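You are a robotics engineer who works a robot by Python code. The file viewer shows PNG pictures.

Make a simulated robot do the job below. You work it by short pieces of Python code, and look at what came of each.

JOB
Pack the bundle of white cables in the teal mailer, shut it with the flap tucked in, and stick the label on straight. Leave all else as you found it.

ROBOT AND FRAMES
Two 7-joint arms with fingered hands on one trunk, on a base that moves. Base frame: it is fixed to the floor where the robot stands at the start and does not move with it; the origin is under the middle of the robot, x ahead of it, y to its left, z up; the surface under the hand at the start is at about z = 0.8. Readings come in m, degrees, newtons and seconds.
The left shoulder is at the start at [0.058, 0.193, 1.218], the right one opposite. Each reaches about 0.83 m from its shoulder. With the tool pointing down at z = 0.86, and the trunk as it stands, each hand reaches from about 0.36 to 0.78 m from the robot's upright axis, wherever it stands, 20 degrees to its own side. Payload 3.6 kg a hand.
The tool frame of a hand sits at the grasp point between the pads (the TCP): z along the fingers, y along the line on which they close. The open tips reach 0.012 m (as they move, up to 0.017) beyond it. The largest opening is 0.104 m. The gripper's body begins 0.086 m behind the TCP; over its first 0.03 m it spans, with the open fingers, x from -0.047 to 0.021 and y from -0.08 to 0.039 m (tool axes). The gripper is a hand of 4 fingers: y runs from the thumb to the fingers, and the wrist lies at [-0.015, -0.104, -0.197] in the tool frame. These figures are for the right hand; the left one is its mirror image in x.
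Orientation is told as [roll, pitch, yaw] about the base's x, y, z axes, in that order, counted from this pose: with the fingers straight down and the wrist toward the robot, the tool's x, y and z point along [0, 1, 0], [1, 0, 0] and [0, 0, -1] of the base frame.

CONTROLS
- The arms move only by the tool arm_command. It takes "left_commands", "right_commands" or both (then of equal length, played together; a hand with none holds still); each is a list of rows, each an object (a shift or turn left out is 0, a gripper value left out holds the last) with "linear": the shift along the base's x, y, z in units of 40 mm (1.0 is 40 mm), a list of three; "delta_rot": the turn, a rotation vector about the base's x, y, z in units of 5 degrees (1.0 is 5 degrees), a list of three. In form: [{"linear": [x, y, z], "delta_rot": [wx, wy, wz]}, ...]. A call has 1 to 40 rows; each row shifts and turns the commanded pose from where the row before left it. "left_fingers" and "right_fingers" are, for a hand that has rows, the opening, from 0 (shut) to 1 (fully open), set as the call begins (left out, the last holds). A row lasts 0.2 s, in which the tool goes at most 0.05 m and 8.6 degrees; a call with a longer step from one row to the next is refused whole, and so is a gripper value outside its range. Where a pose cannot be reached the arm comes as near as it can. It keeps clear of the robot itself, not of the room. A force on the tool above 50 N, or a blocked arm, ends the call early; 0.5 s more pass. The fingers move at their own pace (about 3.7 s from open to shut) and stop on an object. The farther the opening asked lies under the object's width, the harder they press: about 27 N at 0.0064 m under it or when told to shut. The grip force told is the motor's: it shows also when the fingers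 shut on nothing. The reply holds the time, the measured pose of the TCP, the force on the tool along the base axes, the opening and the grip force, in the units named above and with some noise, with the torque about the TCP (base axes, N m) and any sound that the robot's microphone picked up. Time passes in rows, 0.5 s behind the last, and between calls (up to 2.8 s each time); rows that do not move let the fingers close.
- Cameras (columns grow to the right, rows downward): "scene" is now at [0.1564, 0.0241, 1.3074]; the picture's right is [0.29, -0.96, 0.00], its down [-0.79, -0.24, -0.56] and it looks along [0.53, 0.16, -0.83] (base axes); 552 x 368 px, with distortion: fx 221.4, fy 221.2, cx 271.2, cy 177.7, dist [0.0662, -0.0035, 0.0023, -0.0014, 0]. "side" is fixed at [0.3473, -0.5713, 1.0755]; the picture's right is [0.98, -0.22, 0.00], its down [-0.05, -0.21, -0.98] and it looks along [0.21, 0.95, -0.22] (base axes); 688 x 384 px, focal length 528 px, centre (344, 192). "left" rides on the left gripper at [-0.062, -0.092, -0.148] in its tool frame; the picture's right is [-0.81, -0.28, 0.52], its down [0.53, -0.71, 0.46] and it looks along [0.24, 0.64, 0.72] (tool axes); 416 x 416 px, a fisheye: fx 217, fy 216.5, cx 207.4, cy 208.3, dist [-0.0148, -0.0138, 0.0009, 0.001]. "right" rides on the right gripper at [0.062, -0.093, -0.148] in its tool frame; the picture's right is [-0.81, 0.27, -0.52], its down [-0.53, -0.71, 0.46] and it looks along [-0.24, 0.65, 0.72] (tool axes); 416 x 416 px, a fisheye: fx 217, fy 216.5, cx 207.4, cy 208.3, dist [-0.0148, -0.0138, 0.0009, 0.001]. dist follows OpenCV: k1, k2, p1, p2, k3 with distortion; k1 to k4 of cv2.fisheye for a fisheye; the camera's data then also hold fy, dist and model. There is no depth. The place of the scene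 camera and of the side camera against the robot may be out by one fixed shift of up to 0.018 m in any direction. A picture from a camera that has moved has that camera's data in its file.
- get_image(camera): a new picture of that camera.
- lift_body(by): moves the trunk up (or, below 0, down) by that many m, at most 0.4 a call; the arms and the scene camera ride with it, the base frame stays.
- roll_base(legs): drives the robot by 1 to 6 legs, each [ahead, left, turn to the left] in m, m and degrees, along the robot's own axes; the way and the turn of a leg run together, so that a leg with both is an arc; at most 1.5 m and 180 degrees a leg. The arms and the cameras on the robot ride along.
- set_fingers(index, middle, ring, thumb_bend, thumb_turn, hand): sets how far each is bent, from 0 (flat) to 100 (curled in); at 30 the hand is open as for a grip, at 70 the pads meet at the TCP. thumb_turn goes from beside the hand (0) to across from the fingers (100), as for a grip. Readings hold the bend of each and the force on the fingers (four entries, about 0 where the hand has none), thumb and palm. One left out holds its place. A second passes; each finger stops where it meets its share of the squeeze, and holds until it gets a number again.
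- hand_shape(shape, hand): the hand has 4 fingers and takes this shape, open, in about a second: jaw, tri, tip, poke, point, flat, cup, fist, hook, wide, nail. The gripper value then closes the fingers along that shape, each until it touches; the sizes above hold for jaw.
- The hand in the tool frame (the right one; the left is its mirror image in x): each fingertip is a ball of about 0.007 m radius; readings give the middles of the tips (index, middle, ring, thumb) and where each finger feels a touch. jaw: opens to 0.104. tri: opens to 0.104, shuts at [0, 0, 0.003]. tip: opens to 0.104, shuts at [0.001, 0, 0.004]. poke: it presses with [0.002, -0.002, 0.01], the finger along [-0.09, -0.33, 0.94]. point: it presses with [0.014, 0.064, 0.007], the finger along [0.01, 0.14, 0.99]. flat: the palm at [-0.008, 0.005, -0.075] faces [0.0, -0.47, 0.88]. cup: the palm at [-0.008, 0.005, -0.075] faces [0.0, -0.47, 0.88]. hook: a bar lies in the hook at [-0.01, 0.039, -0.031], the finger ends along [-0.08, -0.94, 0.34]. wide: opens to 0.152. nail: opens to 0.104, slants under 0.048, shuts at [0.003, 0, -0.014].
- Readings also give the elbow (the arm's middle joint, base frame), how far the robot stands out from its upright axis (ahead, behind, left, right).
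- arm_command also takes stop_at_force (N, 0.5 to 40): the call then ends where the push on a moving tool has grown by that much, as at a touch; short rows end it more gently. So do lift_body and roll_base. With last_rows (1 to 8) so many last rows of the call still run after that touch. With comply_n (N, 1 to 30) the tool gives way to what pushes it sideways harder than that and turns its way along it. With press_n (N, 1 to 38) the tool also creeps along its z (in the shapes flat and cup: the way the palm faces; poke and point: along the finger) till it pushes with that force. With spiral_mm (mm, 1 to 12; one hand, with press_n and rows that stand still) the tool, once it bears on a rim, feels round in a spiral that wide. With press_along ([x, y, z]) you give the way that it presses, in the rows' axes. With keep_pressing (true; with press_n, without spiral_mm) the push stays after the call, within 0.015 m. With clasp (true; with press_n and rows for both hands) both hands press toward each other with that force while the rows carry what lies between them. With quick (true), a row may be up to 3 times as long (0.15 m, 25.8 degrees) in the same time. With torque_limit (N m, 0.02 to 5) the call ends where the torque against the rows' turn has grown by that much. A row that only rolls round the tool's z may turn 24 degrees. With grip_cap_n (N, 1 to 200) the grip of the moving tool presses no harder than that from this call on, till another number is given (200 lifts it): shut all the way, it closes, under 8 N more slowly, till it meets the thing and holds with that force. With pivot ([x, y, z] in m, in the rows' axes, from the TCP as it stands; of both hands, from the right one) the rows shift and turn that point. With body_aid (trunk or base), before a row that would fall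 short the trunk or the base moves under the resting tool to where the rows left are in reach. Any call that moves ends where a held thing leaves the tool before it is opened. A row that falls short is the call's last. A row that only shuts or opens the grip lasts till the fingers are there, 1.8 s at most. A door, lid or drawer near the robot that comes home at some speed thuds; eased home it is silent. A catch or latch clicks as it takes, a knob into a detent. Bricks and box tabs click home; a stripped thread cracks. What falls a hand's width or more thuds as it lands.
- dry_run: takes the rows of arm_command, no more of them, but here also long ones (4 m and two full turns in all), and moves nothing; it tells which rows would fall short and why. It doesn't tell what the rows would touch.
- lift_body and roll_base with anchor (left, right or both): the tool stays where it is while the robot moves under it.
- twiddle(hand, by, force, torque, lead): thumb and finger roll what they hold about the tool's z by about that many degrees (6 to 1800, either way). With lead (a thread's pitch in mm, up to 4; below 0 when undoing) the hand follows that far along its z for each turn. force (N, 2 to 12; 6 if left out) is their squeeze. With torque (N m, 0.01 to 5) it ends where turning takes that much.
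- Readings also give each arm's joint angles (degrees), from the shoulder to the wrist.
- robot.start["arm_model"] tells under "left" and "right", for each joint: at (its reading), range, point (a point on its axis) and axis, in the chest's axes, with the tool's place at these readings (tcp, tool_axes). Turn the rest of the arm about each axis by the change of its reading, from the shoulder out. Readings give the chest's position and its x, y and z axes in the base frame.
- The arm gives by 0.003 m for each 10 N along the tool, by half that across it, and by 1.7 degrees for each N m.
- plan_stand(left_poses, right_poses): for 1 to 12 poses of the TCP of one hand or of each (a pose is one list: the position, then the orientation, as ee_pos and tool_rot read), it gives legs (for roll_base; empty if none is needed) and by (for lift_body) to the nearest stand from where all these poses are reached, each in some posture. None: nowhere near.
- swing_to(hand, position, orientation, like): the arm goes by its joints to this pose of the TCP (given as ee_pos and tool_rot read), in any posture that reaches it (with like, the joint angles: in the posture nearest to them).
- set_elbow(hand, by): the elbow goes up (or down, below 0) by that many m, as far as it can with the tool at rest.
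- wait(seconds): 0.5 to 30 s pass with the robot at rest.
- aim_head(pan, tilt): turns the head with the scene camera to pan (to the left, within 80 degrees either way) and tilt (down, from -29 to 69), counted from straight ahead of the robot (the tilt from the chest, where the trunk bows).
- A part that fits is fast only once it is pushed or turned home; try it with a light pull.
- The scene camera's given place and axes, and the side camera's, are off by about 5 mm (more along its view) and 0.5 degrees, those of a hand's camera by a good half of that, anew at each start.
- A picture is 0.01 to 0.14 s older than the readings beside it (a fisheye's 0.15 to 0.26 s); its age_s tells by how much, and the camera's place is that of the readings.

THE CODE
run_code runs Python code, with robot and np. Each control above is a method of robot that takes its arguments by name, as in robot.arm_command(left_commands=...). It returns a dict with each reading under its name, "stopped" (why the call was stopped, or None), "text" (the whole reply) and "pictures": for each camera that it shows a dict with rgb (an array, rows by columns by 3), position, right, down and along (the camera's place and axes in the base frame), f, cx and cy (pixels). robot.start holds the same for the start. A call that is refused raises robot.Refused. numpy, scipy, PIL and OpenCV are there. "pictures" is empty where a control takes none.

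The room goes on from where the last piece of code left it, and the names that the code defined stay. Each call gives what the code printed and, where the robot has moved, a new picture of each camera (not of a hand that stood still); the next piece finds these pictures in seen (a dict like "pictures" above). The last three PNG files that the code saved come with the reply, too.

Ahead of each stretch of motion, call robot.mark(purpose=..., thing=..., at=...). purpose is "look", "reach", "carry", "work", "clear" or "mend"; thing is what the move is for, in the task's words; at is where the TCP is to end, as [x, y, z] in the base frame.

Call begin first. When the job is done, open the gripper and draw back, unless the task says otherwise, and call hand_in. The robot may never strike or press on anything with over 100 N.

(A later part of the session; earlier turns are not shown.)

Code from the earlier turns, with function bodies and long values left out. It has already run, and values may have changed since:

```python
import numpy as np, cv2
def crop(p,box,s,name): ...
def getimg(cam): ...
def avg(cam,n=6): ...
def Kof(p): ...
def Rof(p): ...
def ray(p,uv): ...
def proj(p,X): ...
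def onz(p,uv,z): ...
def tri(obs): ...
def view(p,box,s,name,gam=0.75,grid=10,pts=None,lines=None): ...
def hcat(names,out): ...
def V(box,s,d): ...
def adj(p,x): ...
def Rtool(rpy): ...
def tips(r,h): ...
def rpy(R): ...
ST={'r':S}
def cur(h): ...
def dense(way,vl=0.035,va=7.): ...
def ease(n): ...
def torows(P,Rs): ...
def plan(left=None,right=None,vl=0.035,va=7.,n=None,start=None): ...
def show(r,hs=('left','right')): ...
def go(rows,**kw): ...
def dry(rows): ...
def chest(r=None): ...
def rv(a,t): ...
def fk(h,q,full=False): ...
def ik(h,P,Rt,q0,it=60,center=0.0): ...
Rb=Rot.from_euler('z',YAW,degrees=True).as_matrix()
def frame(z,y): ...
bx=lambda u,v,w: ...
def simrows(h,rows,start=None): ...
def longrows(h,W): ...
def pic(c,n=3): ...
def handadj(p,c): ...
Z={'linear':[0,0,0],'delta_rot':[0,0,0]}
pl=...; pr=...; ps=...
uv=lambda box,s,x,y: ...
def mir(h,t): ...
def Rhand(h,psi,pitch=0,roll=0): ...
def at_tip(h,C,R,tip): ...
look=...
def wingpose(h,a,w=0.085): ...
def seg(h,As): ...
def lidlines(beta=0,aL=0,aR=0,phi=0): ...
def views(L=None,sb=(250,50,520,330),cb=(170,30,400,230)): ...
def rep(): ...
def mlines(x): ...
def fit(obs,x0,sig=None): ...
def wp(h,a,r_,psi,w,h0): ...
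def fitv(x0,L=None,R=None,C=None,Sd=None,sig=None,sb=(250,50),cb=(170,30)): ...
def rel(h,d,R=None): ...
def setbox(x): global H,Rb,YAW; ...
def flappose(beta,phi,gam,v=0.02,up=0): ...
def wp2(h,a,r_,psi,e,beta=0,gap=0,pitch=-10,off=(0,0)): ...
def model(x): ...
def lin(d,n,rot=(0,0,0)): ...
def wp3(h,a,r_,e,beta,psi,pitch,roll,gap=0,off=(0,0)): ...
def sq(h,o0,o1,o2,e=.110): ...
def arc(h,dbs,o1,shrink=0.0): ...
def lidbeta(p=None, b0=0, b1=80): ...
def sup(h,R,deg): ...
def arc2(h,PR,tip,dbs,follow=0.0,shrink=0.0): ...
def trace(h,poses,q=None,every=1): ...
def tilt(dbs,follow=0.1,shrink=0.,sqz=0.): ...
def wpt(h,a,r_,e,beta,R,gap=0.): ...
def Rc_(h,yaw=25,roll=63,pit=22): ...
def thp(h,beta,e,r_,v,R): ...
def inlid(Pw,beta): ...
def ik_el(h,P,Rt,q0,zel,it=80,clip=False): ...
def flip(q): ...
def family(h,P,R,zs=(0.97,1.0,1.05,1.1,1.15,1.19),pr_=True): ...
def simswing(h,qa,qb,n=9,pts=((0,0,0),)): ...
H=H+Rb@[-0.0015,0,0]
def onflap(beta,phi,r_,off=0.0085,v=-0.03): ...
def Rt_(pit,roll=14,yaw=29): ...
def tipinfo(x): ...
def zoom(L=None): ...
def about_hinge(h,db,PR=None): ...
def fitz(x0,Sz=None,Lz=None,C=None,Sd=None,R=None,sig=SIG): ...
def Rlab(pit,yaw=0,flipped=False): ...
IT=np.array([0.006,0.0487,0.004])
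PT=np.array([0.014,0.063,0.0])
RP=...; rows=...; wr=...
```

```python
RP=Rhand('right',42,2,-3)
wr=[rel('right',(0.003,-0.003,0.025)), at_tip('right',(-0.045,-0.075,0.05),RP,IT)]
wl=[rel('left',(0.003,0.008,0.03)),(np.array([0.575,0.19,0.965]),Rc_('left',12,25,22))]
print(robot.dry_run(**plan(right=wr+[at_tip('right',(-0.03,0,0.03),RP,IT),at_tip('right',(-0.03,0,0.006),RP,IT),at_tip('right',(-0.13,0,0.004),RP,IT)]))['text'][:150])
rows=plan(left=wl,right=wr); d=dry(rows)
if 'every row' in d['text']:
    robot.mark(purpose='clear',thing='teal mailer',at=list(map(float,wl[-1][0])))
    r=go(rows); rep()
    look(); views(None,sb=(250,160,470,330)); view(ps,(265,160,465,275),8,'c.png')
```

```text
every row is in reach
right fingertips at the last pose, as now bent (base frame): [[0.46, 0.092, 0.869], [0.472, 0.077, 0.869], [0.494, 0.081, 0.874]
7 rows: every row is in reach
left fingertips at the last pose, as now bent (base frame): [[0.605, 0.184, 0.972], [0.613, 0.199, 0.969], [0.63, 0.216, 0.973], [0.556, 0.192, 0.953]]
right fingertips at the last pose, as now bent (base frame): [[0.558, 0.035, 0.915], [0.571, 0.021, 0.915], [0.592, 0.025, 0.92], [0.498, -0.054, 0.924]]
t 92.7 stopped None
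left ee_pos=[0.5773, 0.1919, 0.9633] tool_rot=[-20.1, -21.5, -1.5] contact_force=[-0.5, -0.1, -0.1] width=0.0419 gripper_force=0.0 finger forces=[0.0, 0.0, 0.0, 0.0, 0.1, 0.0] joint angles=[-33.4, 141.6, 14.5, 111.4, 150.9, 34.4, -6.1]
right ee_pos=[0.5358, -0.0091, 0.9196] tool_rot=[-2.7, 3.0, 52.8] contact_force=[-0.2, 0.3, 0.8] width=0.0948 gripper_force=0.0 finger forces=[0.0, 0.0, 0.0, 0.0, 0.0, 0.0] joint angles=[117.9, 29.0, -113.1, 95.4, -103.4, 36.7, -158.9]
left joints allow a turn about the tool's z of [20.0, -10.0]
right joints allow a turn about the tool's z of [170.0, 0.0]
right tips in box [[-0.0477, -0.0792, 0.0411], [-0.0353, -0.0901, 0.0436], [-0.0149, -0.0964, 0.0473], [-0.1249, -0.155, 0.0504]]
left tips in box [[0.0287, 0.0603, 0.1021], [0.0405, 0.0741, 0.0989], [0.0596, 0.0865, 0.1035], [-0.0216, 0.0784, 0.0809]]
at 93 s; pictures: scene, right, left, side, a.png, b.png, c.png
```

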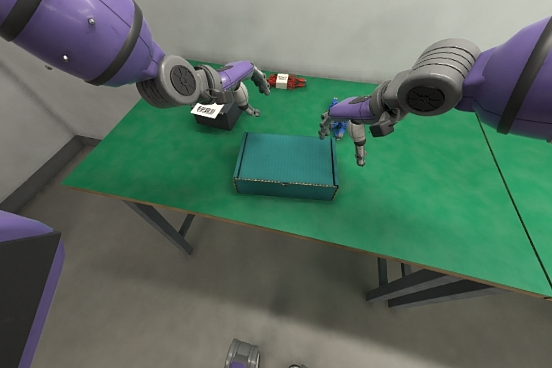

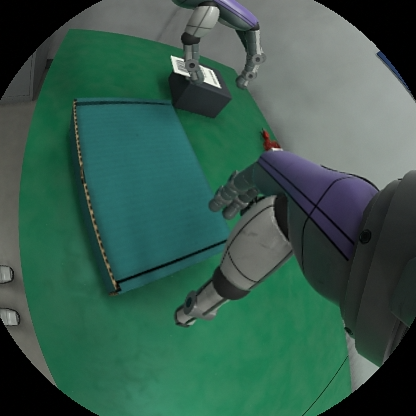

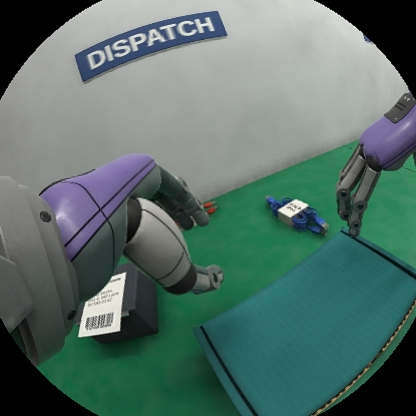

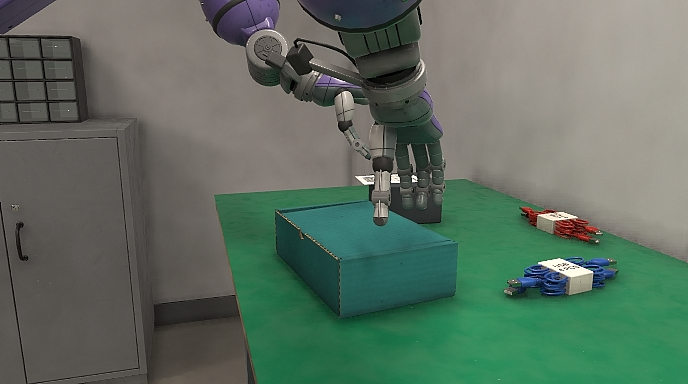

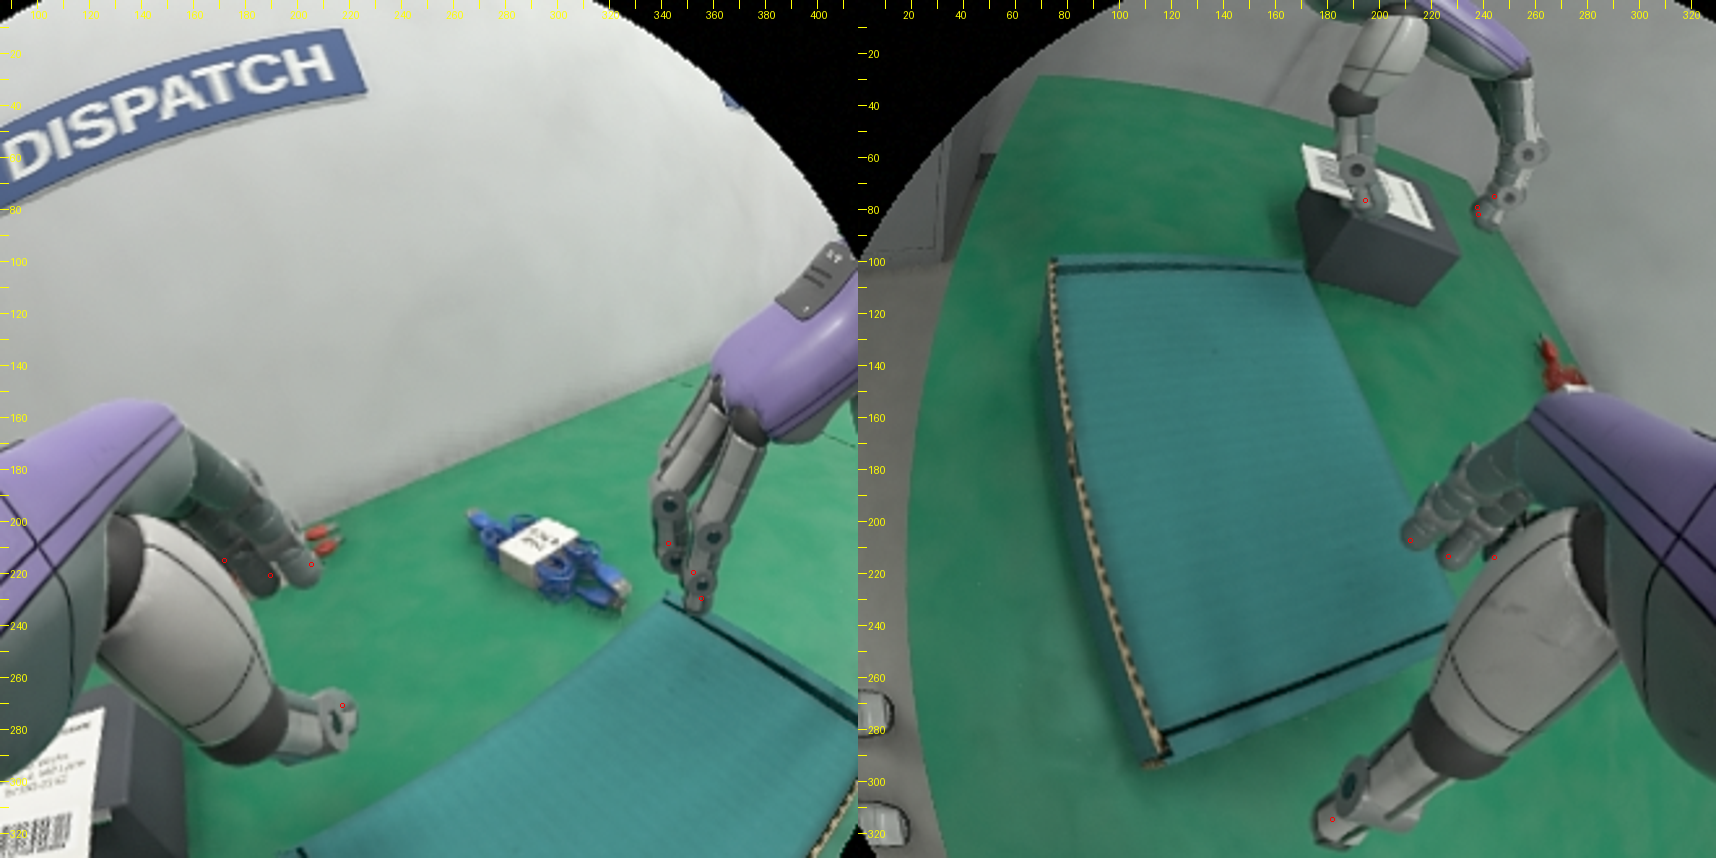

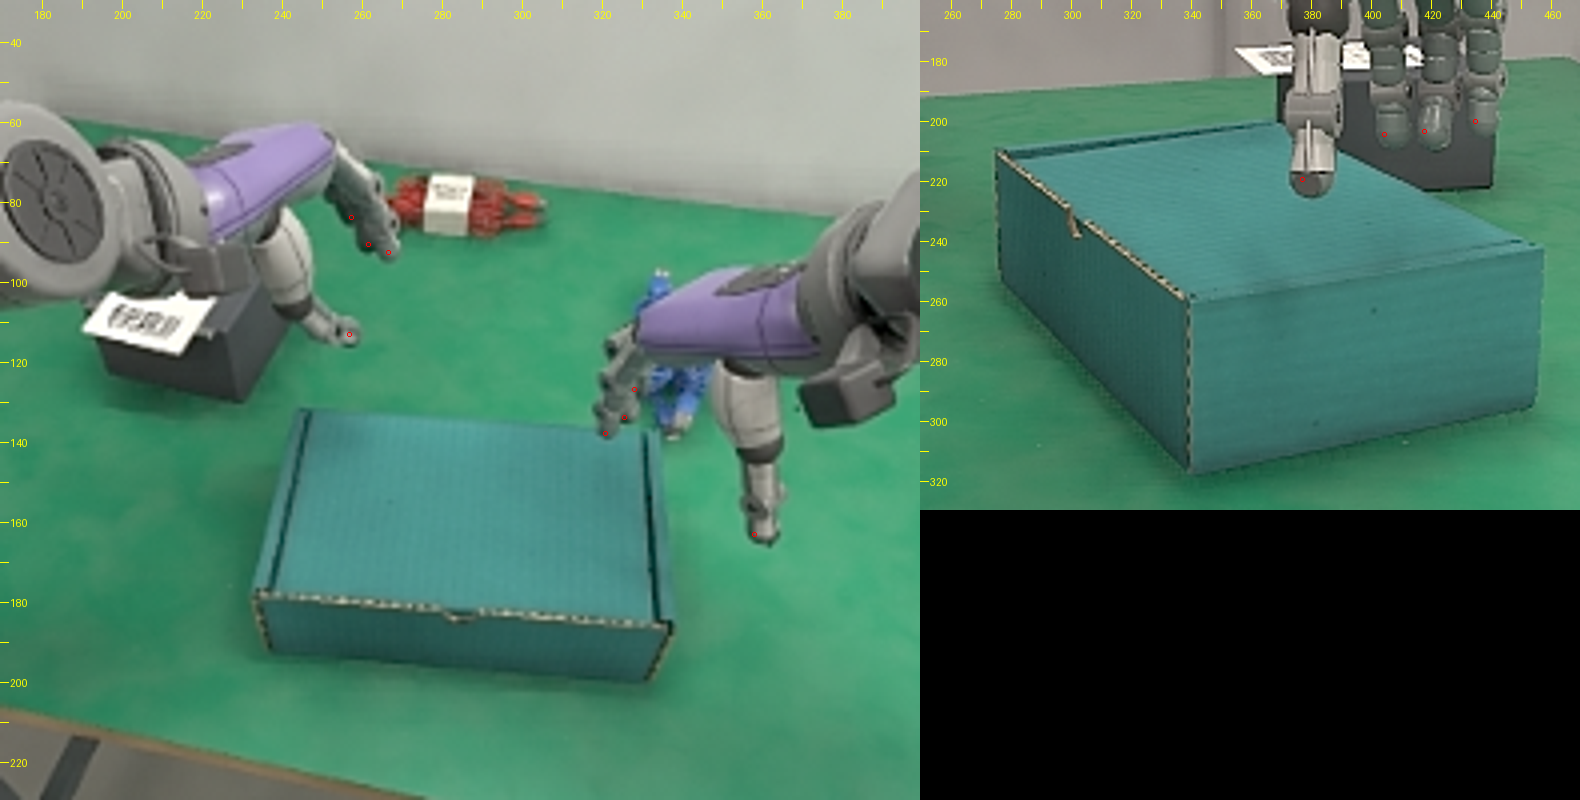

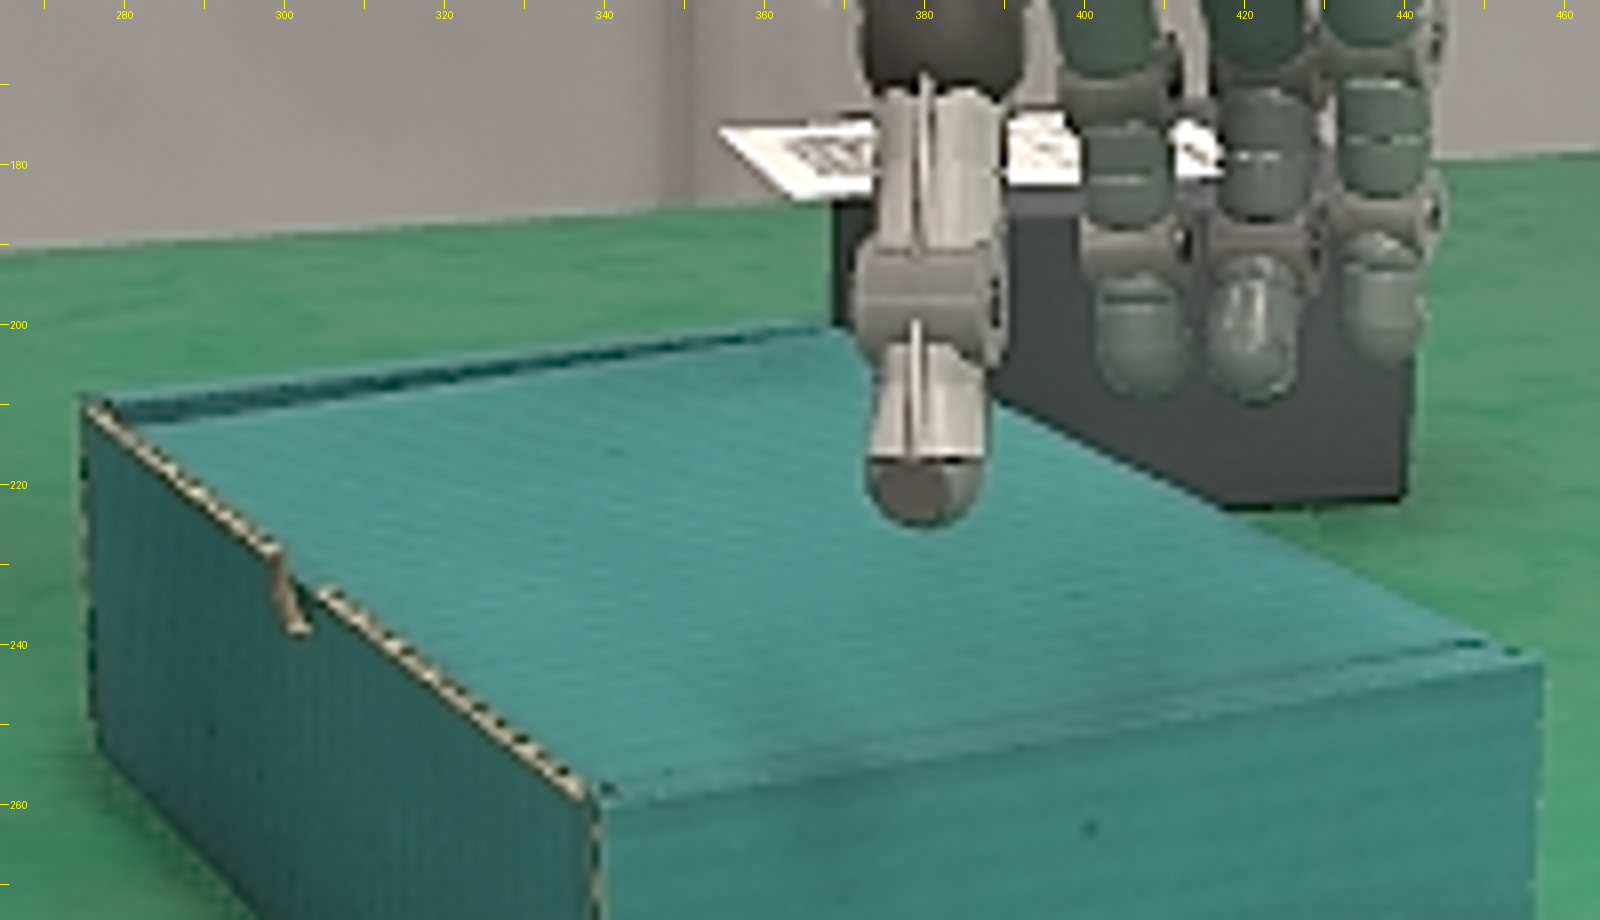

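```python
LAB=np.array([(0.585,0.410,.876),(0.584,0.334,.876),(0.699,0.334,.876),(0.700,0.412,.876),(0.585,0.410,.876)])
view(pl,(60,250,180,360),8,'t1.png',gam=1);view(pr,(155,45,245,125),11,'t2.png',gam=1);hcat(['t1.png','t2.png'],'a.png')
view(pc,(180,90,250,140),14,'t1.png',gam=1);view(ps,(345,165,385,195),20,'t2.png',gam=1);hcat(['t1.png','t2.png'],'b.png')
print(proj(pl,LAB),proj(pr,LAB),proj(pc,LAB),proj(ps,LAB))
qa=np.array(ST['r']['left_joint angles'])
fam=family('left',np.array([.53,.372,.925]),Rlab(34),zs=(0.97,1.0,1.05,1.1))
for z in (1.0,1.05,1.1):
    qb=flip(fam[z]);print(qb.round(0))
    for t in np.linspace(0,1,9):
        P,R,pp_,_=fk('left',qa*(1-t)+qb*t,True);print('   ',round(t,2),P.round(3),rpy(R).round(0),'wrist',pp_[5].round(2),'elbow',pp_[3].round(2))
```

```text
[[ 79.4428 334.8528]
 [121.4171 327.896 ]
 [126.6129 270.1399]
 [ 90.6166 281.5228]
 [ 79.4428 334.8528]] [[169.3576  54.4532]
 [173.3197  71.0772]
 [219.9187  87.3997]
 [211.5002  69.4016]
 [169.3576  54.4532]] [[190.3092 112.1876]
 [214.5505 117.935 ]
 [230.5944  93.9145]
 [207.6681  88.946 ]
 [190.3092 112.1876]] [[353.7249 175.4582]
 [362.9566 183.2852]
 [423.1722 180.4353]
 [409.6488 172.8031]
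 [353.7249 175.4582]]
    0.97 [  8.  37.   8. 104. -98.  -4. 136.] [ 82.   4. -44.]
    1.0 [  7.  46.   0. 104. -88. -14. 132.] [ 92.  14. -48.]
    1.05 [ 10.  59. -14. 104. -81. -28. 136.] [ 99.  28. -44.]
    1.1 [ 24.  71. -37. 104. -75. -42. 141.] [105.  42. -39.]
[  7.  46.   0. 104.  92.  14. -48.]
    0.0 [0.575 0.192 0.964] [-20. -22.  -1.] wrist [0.41 0.28 1.09] elbow [0.28 0.38 1.33]
    0.12 [0.582 0.258 0.992] [-17. -28.  -1.] wrist [0.4  0.33 1.11] elbow [0.24 0.43 1.32]
    0.25 [0.577 0.317 1.01 ] [-14. -34.  -0.] wrist [0.39 0.38 1.11] elbow [0.19 0.47 1.3 ]
    0.38 [0.564 0.365 1.015] [-11. -39.   0.] wrist [0.36 0.42 1.1 ] elbow [0.14 0.49 1.26]
    0.5 [0.548 0.4   1.008] [ -8. -43.   1.] wrist [0.34 0.44 1.08] elbow [0.1  0.5  1.22]
    0.62 [0.534 0.419 0.992] [ -6. -47.   1.] wrist [0.32 0.45 1.05] elbow [0.06 0.5  1.17]
    0.75 [0.524 0.421 0.969] [ -3. -50.   1.] wrist [0.31 0.44 1.01] elbow [0.04 0.49 1.11]
    0.88 [0.523 0.405 0.945] [ -2. -53.   1.] wrist [0.3  0.42 0.98] elbow [0.02 0.46 1.05]
    1.0 [0.53  0.372 0.925] [  0. -56.  -0.] wrist [0.31 0.39 0.95] elbow [0.02 0.42 1.  ]
[ 10.  59. -14. 104.  99.  28. -44.]
    0.0 [0.575 0.192 0.964] [-20. -22.  -1.] wrist [0.41 0.28 1.09] elbow [0.28 0.38 1.33]
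    0.12 [0.583 0.263 0.991] [-16. -28.  -0.] wrist [0.4  0.33 1.1 ] elbow [0.24 0.42 1.32]
    0.25 [0.579 0.325 1.007] [-12. -34.   1.] wrist [0.39 0.38 1.11] elbow [0.2  0.46 1.31]
    0.38 [0.566 0.375 1.011] [ -9. -39.   1.] wrist [0.36 0.42 1.1 ] elbow [0.15 0.48 1.28]
    0.5 [0.55  0.41  1.004] [ -6. -43.   2.] wrist [0.34 0.44 1.08] elbow [0.11 0.5  1.25]
    0.62 [0.535 0.428 0.988] [ -4. -46.   2.] wrist [0.32 0.45 1.05] elbow [0.08 0.51 1.2 ]
    0.75 [0.526 0.428 0.966] [ -2. -50.   2.] wrist [0.31 0.44 1.01] elbow [0.06 0.5  1.15]
    0.88 [0.524 0.409 0.943] [ -1. -53.   1.] wrist [0.3  0.42 0.98] elbow [0.05 0.48 1.1 ]
    1.0 [0.53  0.372 0.925] [  0. -56.  -0.] wrist [0.31 0.39 0.95] elbow [0.05 0.46 1.05]
[ 24.  71. -37. 104. 105.  42. -39.]
    0.0 [0.575 0.192 0.964] [-20. -22.  -1.] wrist [0.41 0.28 1.09] elbow [0.28 0.38 1.33]
    0.12 [0.585 0.276 0.994] [-15. -29.   0.] wrist [0.4  0.34 1.11] elbow [0.24 0.42 1.33]
    0.25 [0.579 0.348 1.014] [-10. -35.   2.] wrist [0.38 0.39 1.11] elbow [0.2  0.45 1.33]
    0.38 [0.563 0.405 1.019] [ -6. -40.   3.] wrist [0.36 0.43 1.1 ] elbow [0.16 0.48 1.31]
    0.5 [0.544 0.442 1.011] [ -3. -44.   4.] wrist [0.33 0.45 1.08] elbow [0.12 0.49 1.28]
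    0.62 [0.528 0.458 0.992] [ -1. -47.   5.] wrist [0.31 0.46 1.05] elbow [0.1  0.5  1.24]
    0.75 [0.52  0.451 0.967] [ -1. -50.   4.] wrist [0.3  0.45 1.02] elbow [0.08 0.5  1.19]
    0.88 [0.52  0.422 0.942] [ -0. -52.   3.] wrist [0.3  0.43 0.98] elbow [0.07 0.5  1.15]
    1.0 [0.53  0.372 0.925] [  0. -56.  -0.] wrist [0.31 0.39 0.95] elbow [0.08 0.48 1.1 ]
at 93 s; pictures: a.png, b.png
```

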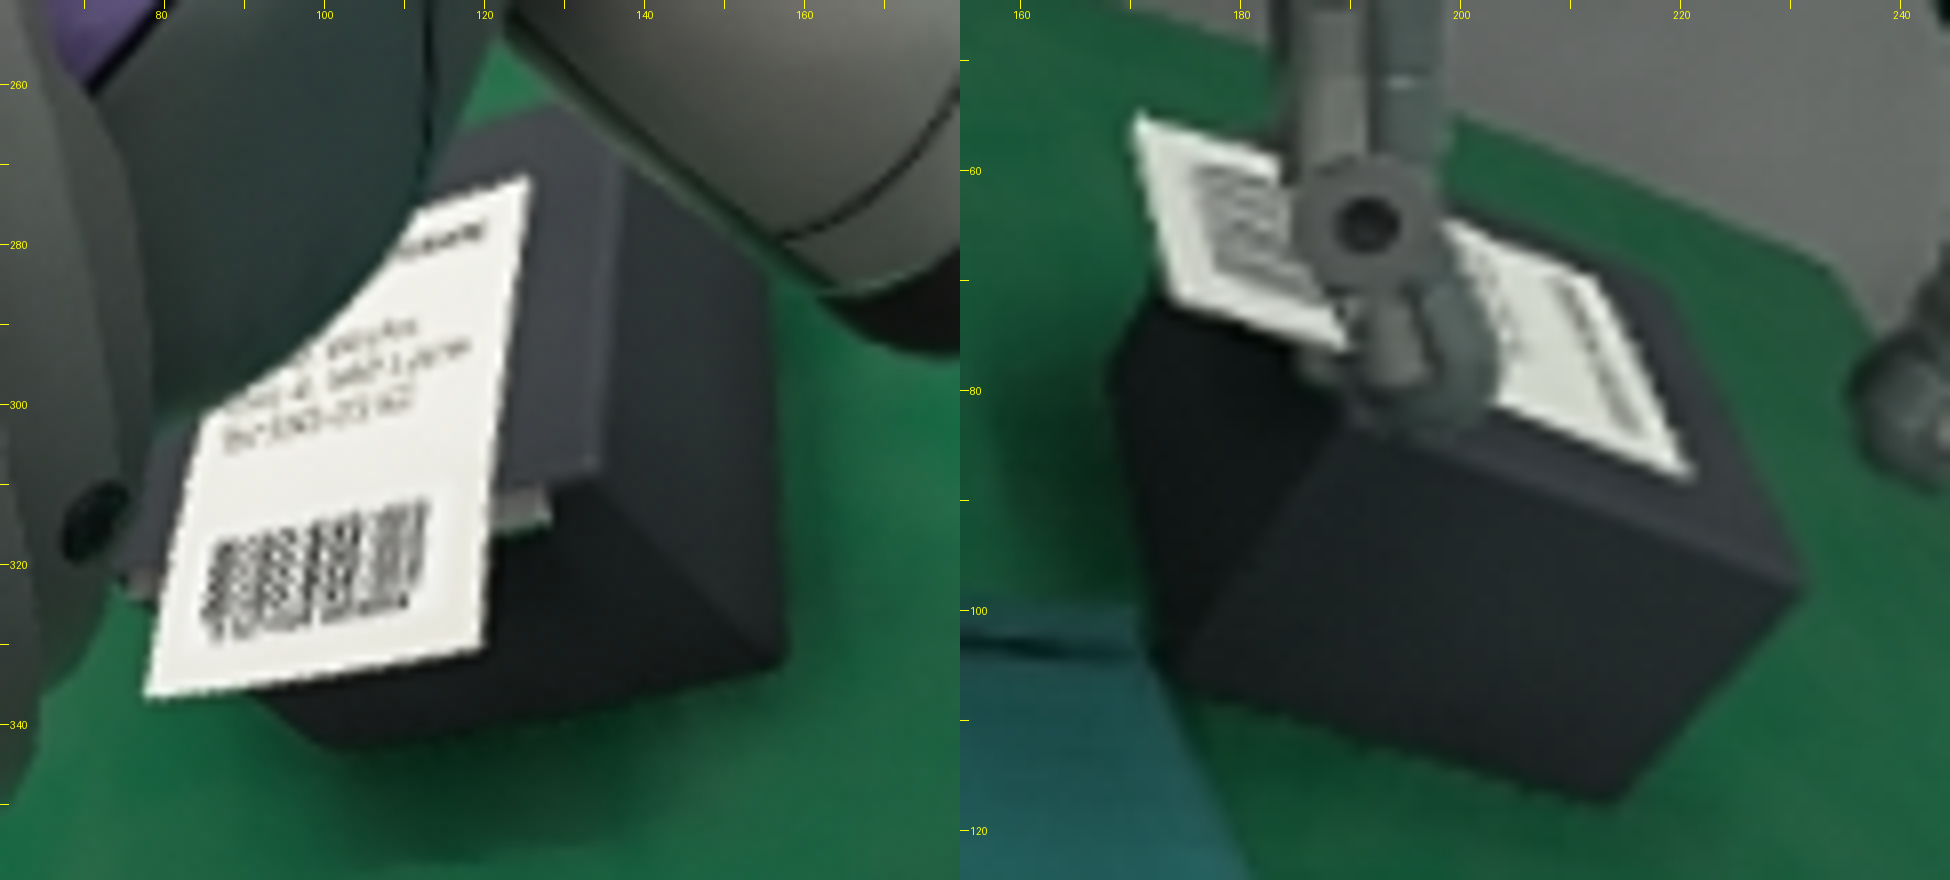

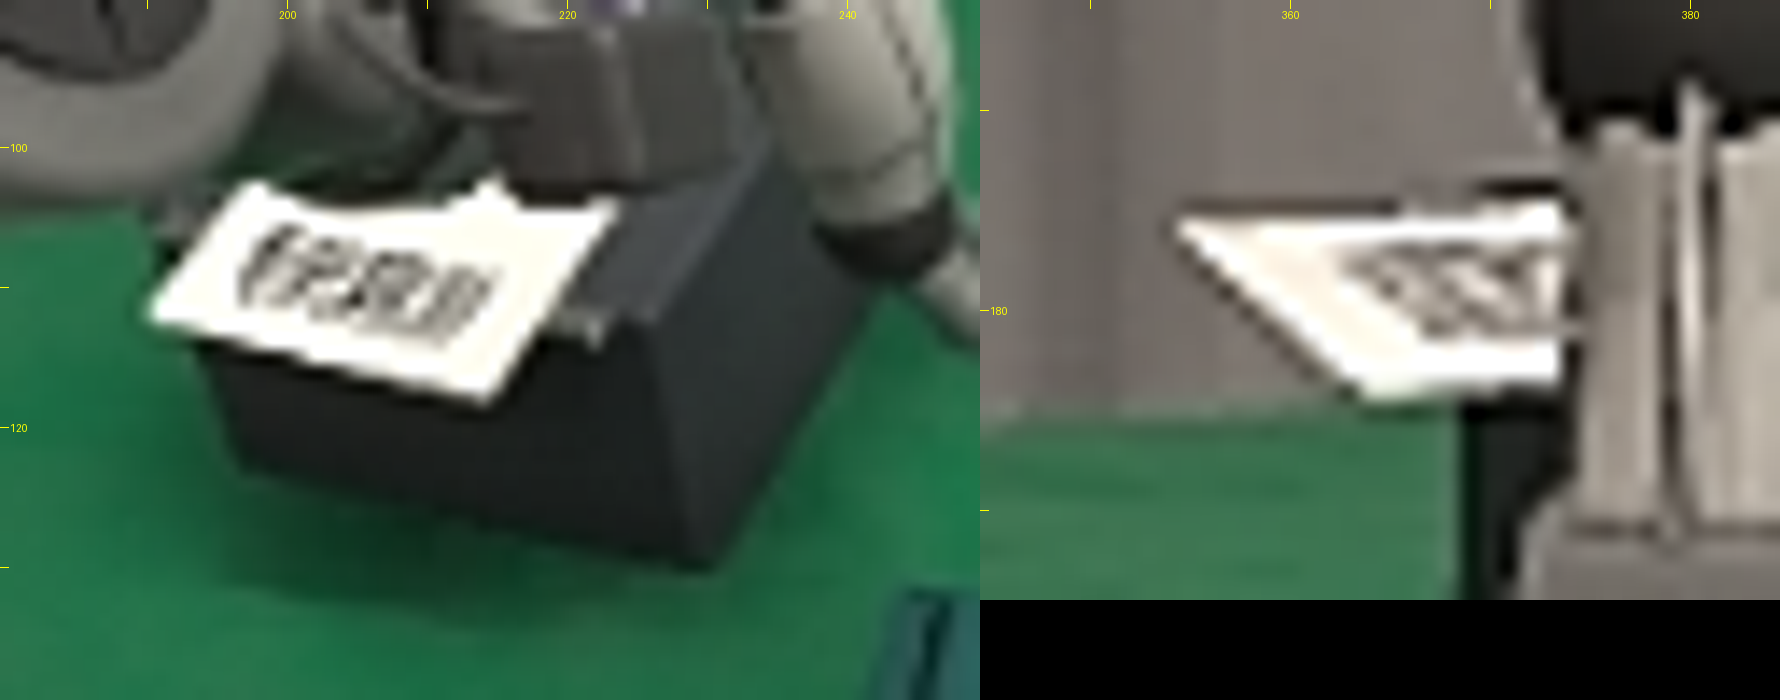

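```python
print('lip',onz(pl,(60+551/8-.5,250+520/8-.5),.876),'corner',onz(pl,(60+481/8-.5,250+648/8-.5),.876),onz(pl,(60+144/8-.5,250+697/8-.5),.876))
robot.mark(purpose='reach',thing='label',at=[0.6,0.372,0.876])
r=robot.swing_to(hand='left',position=[0.535,0.372,0.92],orientation=[0,-57,0],like=[10,56,-12,103,98,26,-45]); ST['r']=r; show(r,('left',))
r=robot.hand_shape(shape='tri',hand='left'); ST['r']=r; show(r,('left',)); print(r['left_fingertips'],r['left_elbow'])
look(); views([LAB],sb=(250,110,470,260),cb=(110,50,340,220))
```

```text
lip [0.6039 0.324  0.876 ] corner [0.5804 0.3366 0.876 ] [0.5822 0.4135 0.876 ]
t 95.8 stopped None
left ee_pos=[0.5344, 0.3714, 0.9202] tool_rot=[0.1, -56.8, 0.0] contact_force=[-0.2, 0.5, -0.2] width=0.0419 gripper_force=0.1 finger forces=[0.1, 0.1, 0.0, 0.0, 0.0, 0.1] joint angles=[10.4, 55.1, -11.5, 102.1, 93.3, 25.4, -42.1]
t 96.7 stopped None
left ee_pos=[0.5344, 0.3719, 0.9205] tool_rot=[0.1, -56.8, 0.0] contact_force=[-0.3, 0.3, 0.3] width=0.1002 gripper_force=0.0 finger forces=[0.1, 0.1, 0.0, 0.0, 0.0, 0.0] joint angles=[10.3, 55.2, -11.4, 102.1, 93.3, 25.4, -41.8]
[[-0.0097, 0.0569, 0.0035], [0.0083, 0.059, 0.0033], [0.0251, -0.0082, -0.0502], [-0.0002, -0.0577, 0.0019]] [0.0446, 0.445, 1.0326]
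at 97 s; pictures: scene, left, side, a.png, b.png
```

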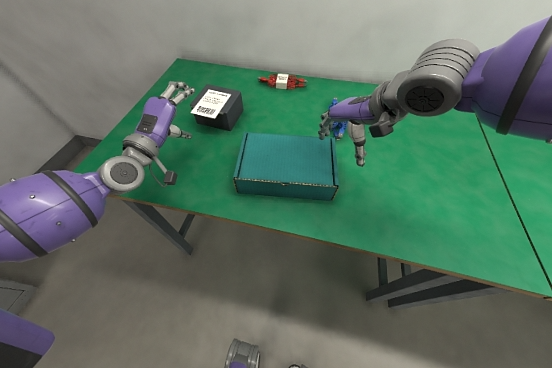

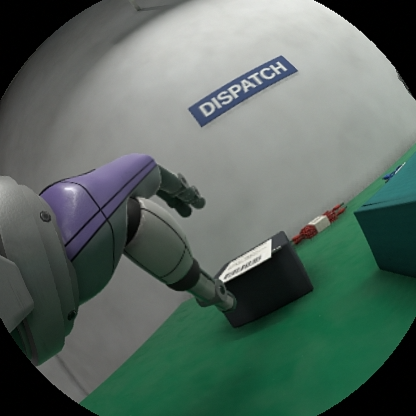

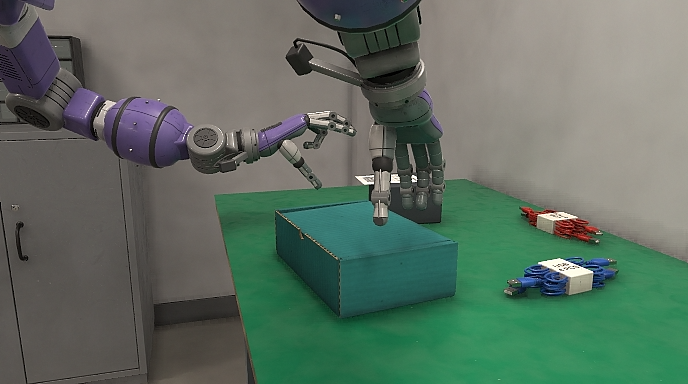

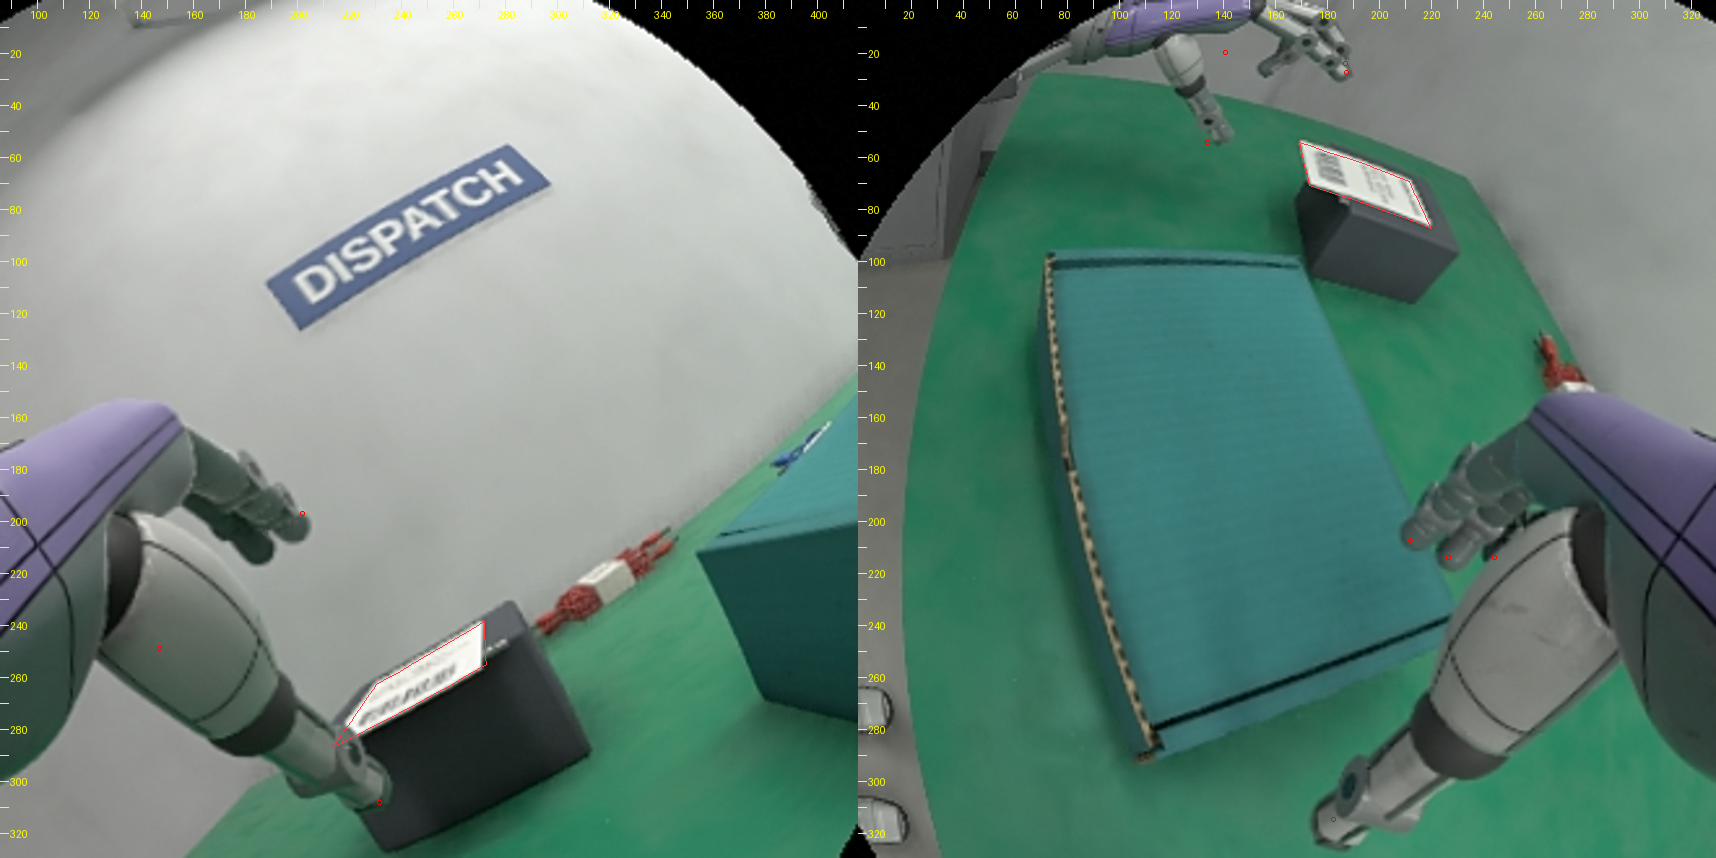

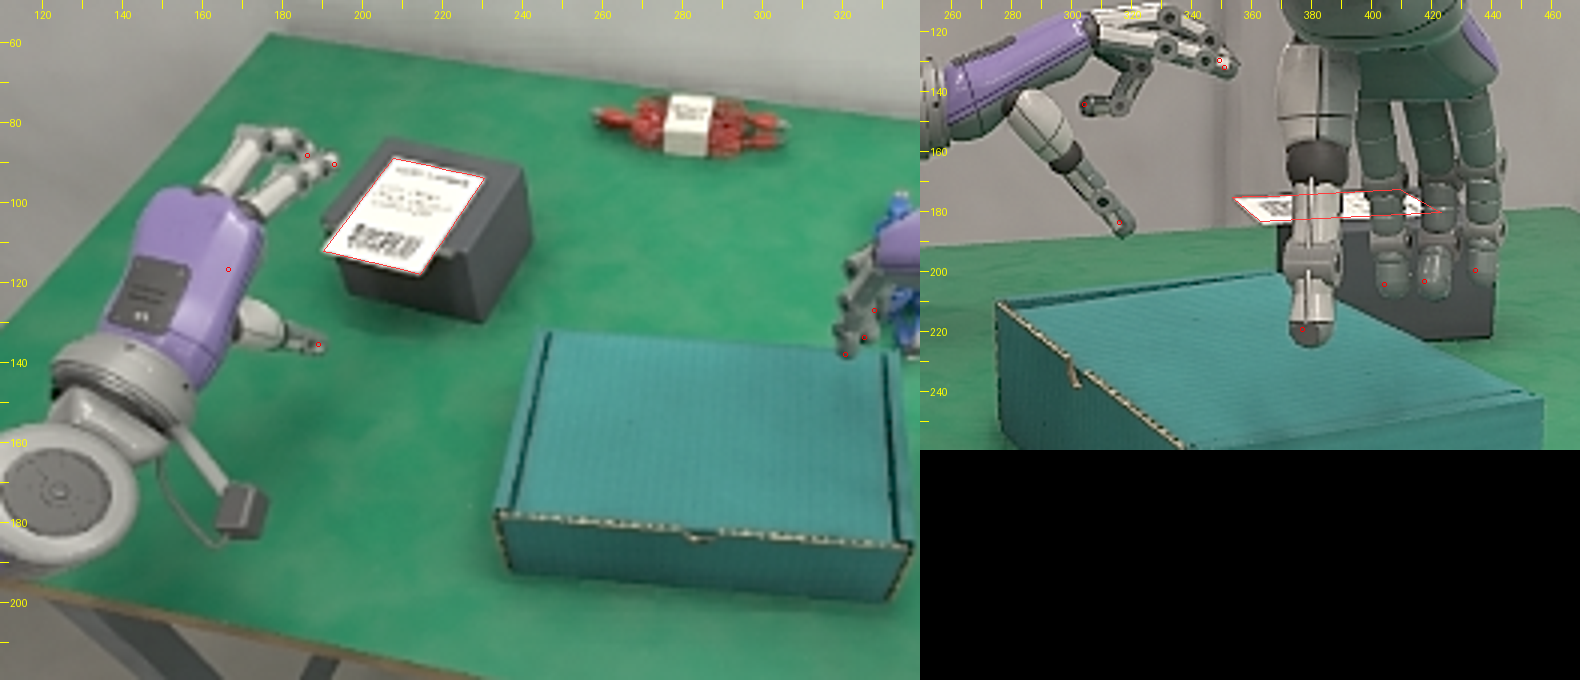

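```python
wl=[(np.array([.566,.373,.886]),Rlab(28)),(np.array([.5965,.3735,.877]),Rlab(26))]
rows=plan(left=wl,vl=0.012); d=dry(rows)
if 'every row' in d['text']:
    r=go(rows,left_fingers=0.2); print(r['left_fingertips'],tips(r,'left'))
    look(); T=tips(r,'left')
    view(pl,(130,170,320,340),5,'t1.png',pts=T);view(pr,(130,25,240,125),8.5,'t2.png',pts=T);hcat(['t1.png','t2.png'],'a.png')
    view(pc,(160,75,250,150),10,'t1.png',pts=T);view(ps,(300,140,390,215),10,'t2.png',pts=T);hcat(['t1.png','t2.png'],'b.png')
```

```text
9 rows: every row is in reach
left fingertips at the last pose, as now bent (base frame): [[0.625, 0.365, 0.927], [0.626, 0.382, 0.928], [0.548, 0.399, 0.891], [0.574, 0.374, 0.823]]
t 99.0 stopped None
left ee_pos=[0.5979, 0.373, 0.8767] tool_rot=[0.0, -64.0, 0.1] contact_force=[-0.1, 0.0, 0.4] width=0.0214 gripper_force=0.0 finger forces=[0.0, 0.1, 0.0, 0.0, 0.1, 0.0] joint angles=[31.8, 46.6, -29.5, 75.9, 65.3, 35.1, -15.2]
left joints allow a turn about the tool's z of [260.0, -320.0]
[[-0.0094, 0.0171, 0.0042], [0.0084, 0.0168, 0.0038], [0.0249, -0.0074, -0.0557], [-0.0006, -0.0177, 0.0035]] [[0.6092 0.3636 0.8902]
 [0.6087 0.3814 0.8901]
 [0.5445 0.3978 0.8945]
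 [0.5933 0.3724 0.8593]]
at 99 s; pictures: scene, left, side, a.png, b.png
```

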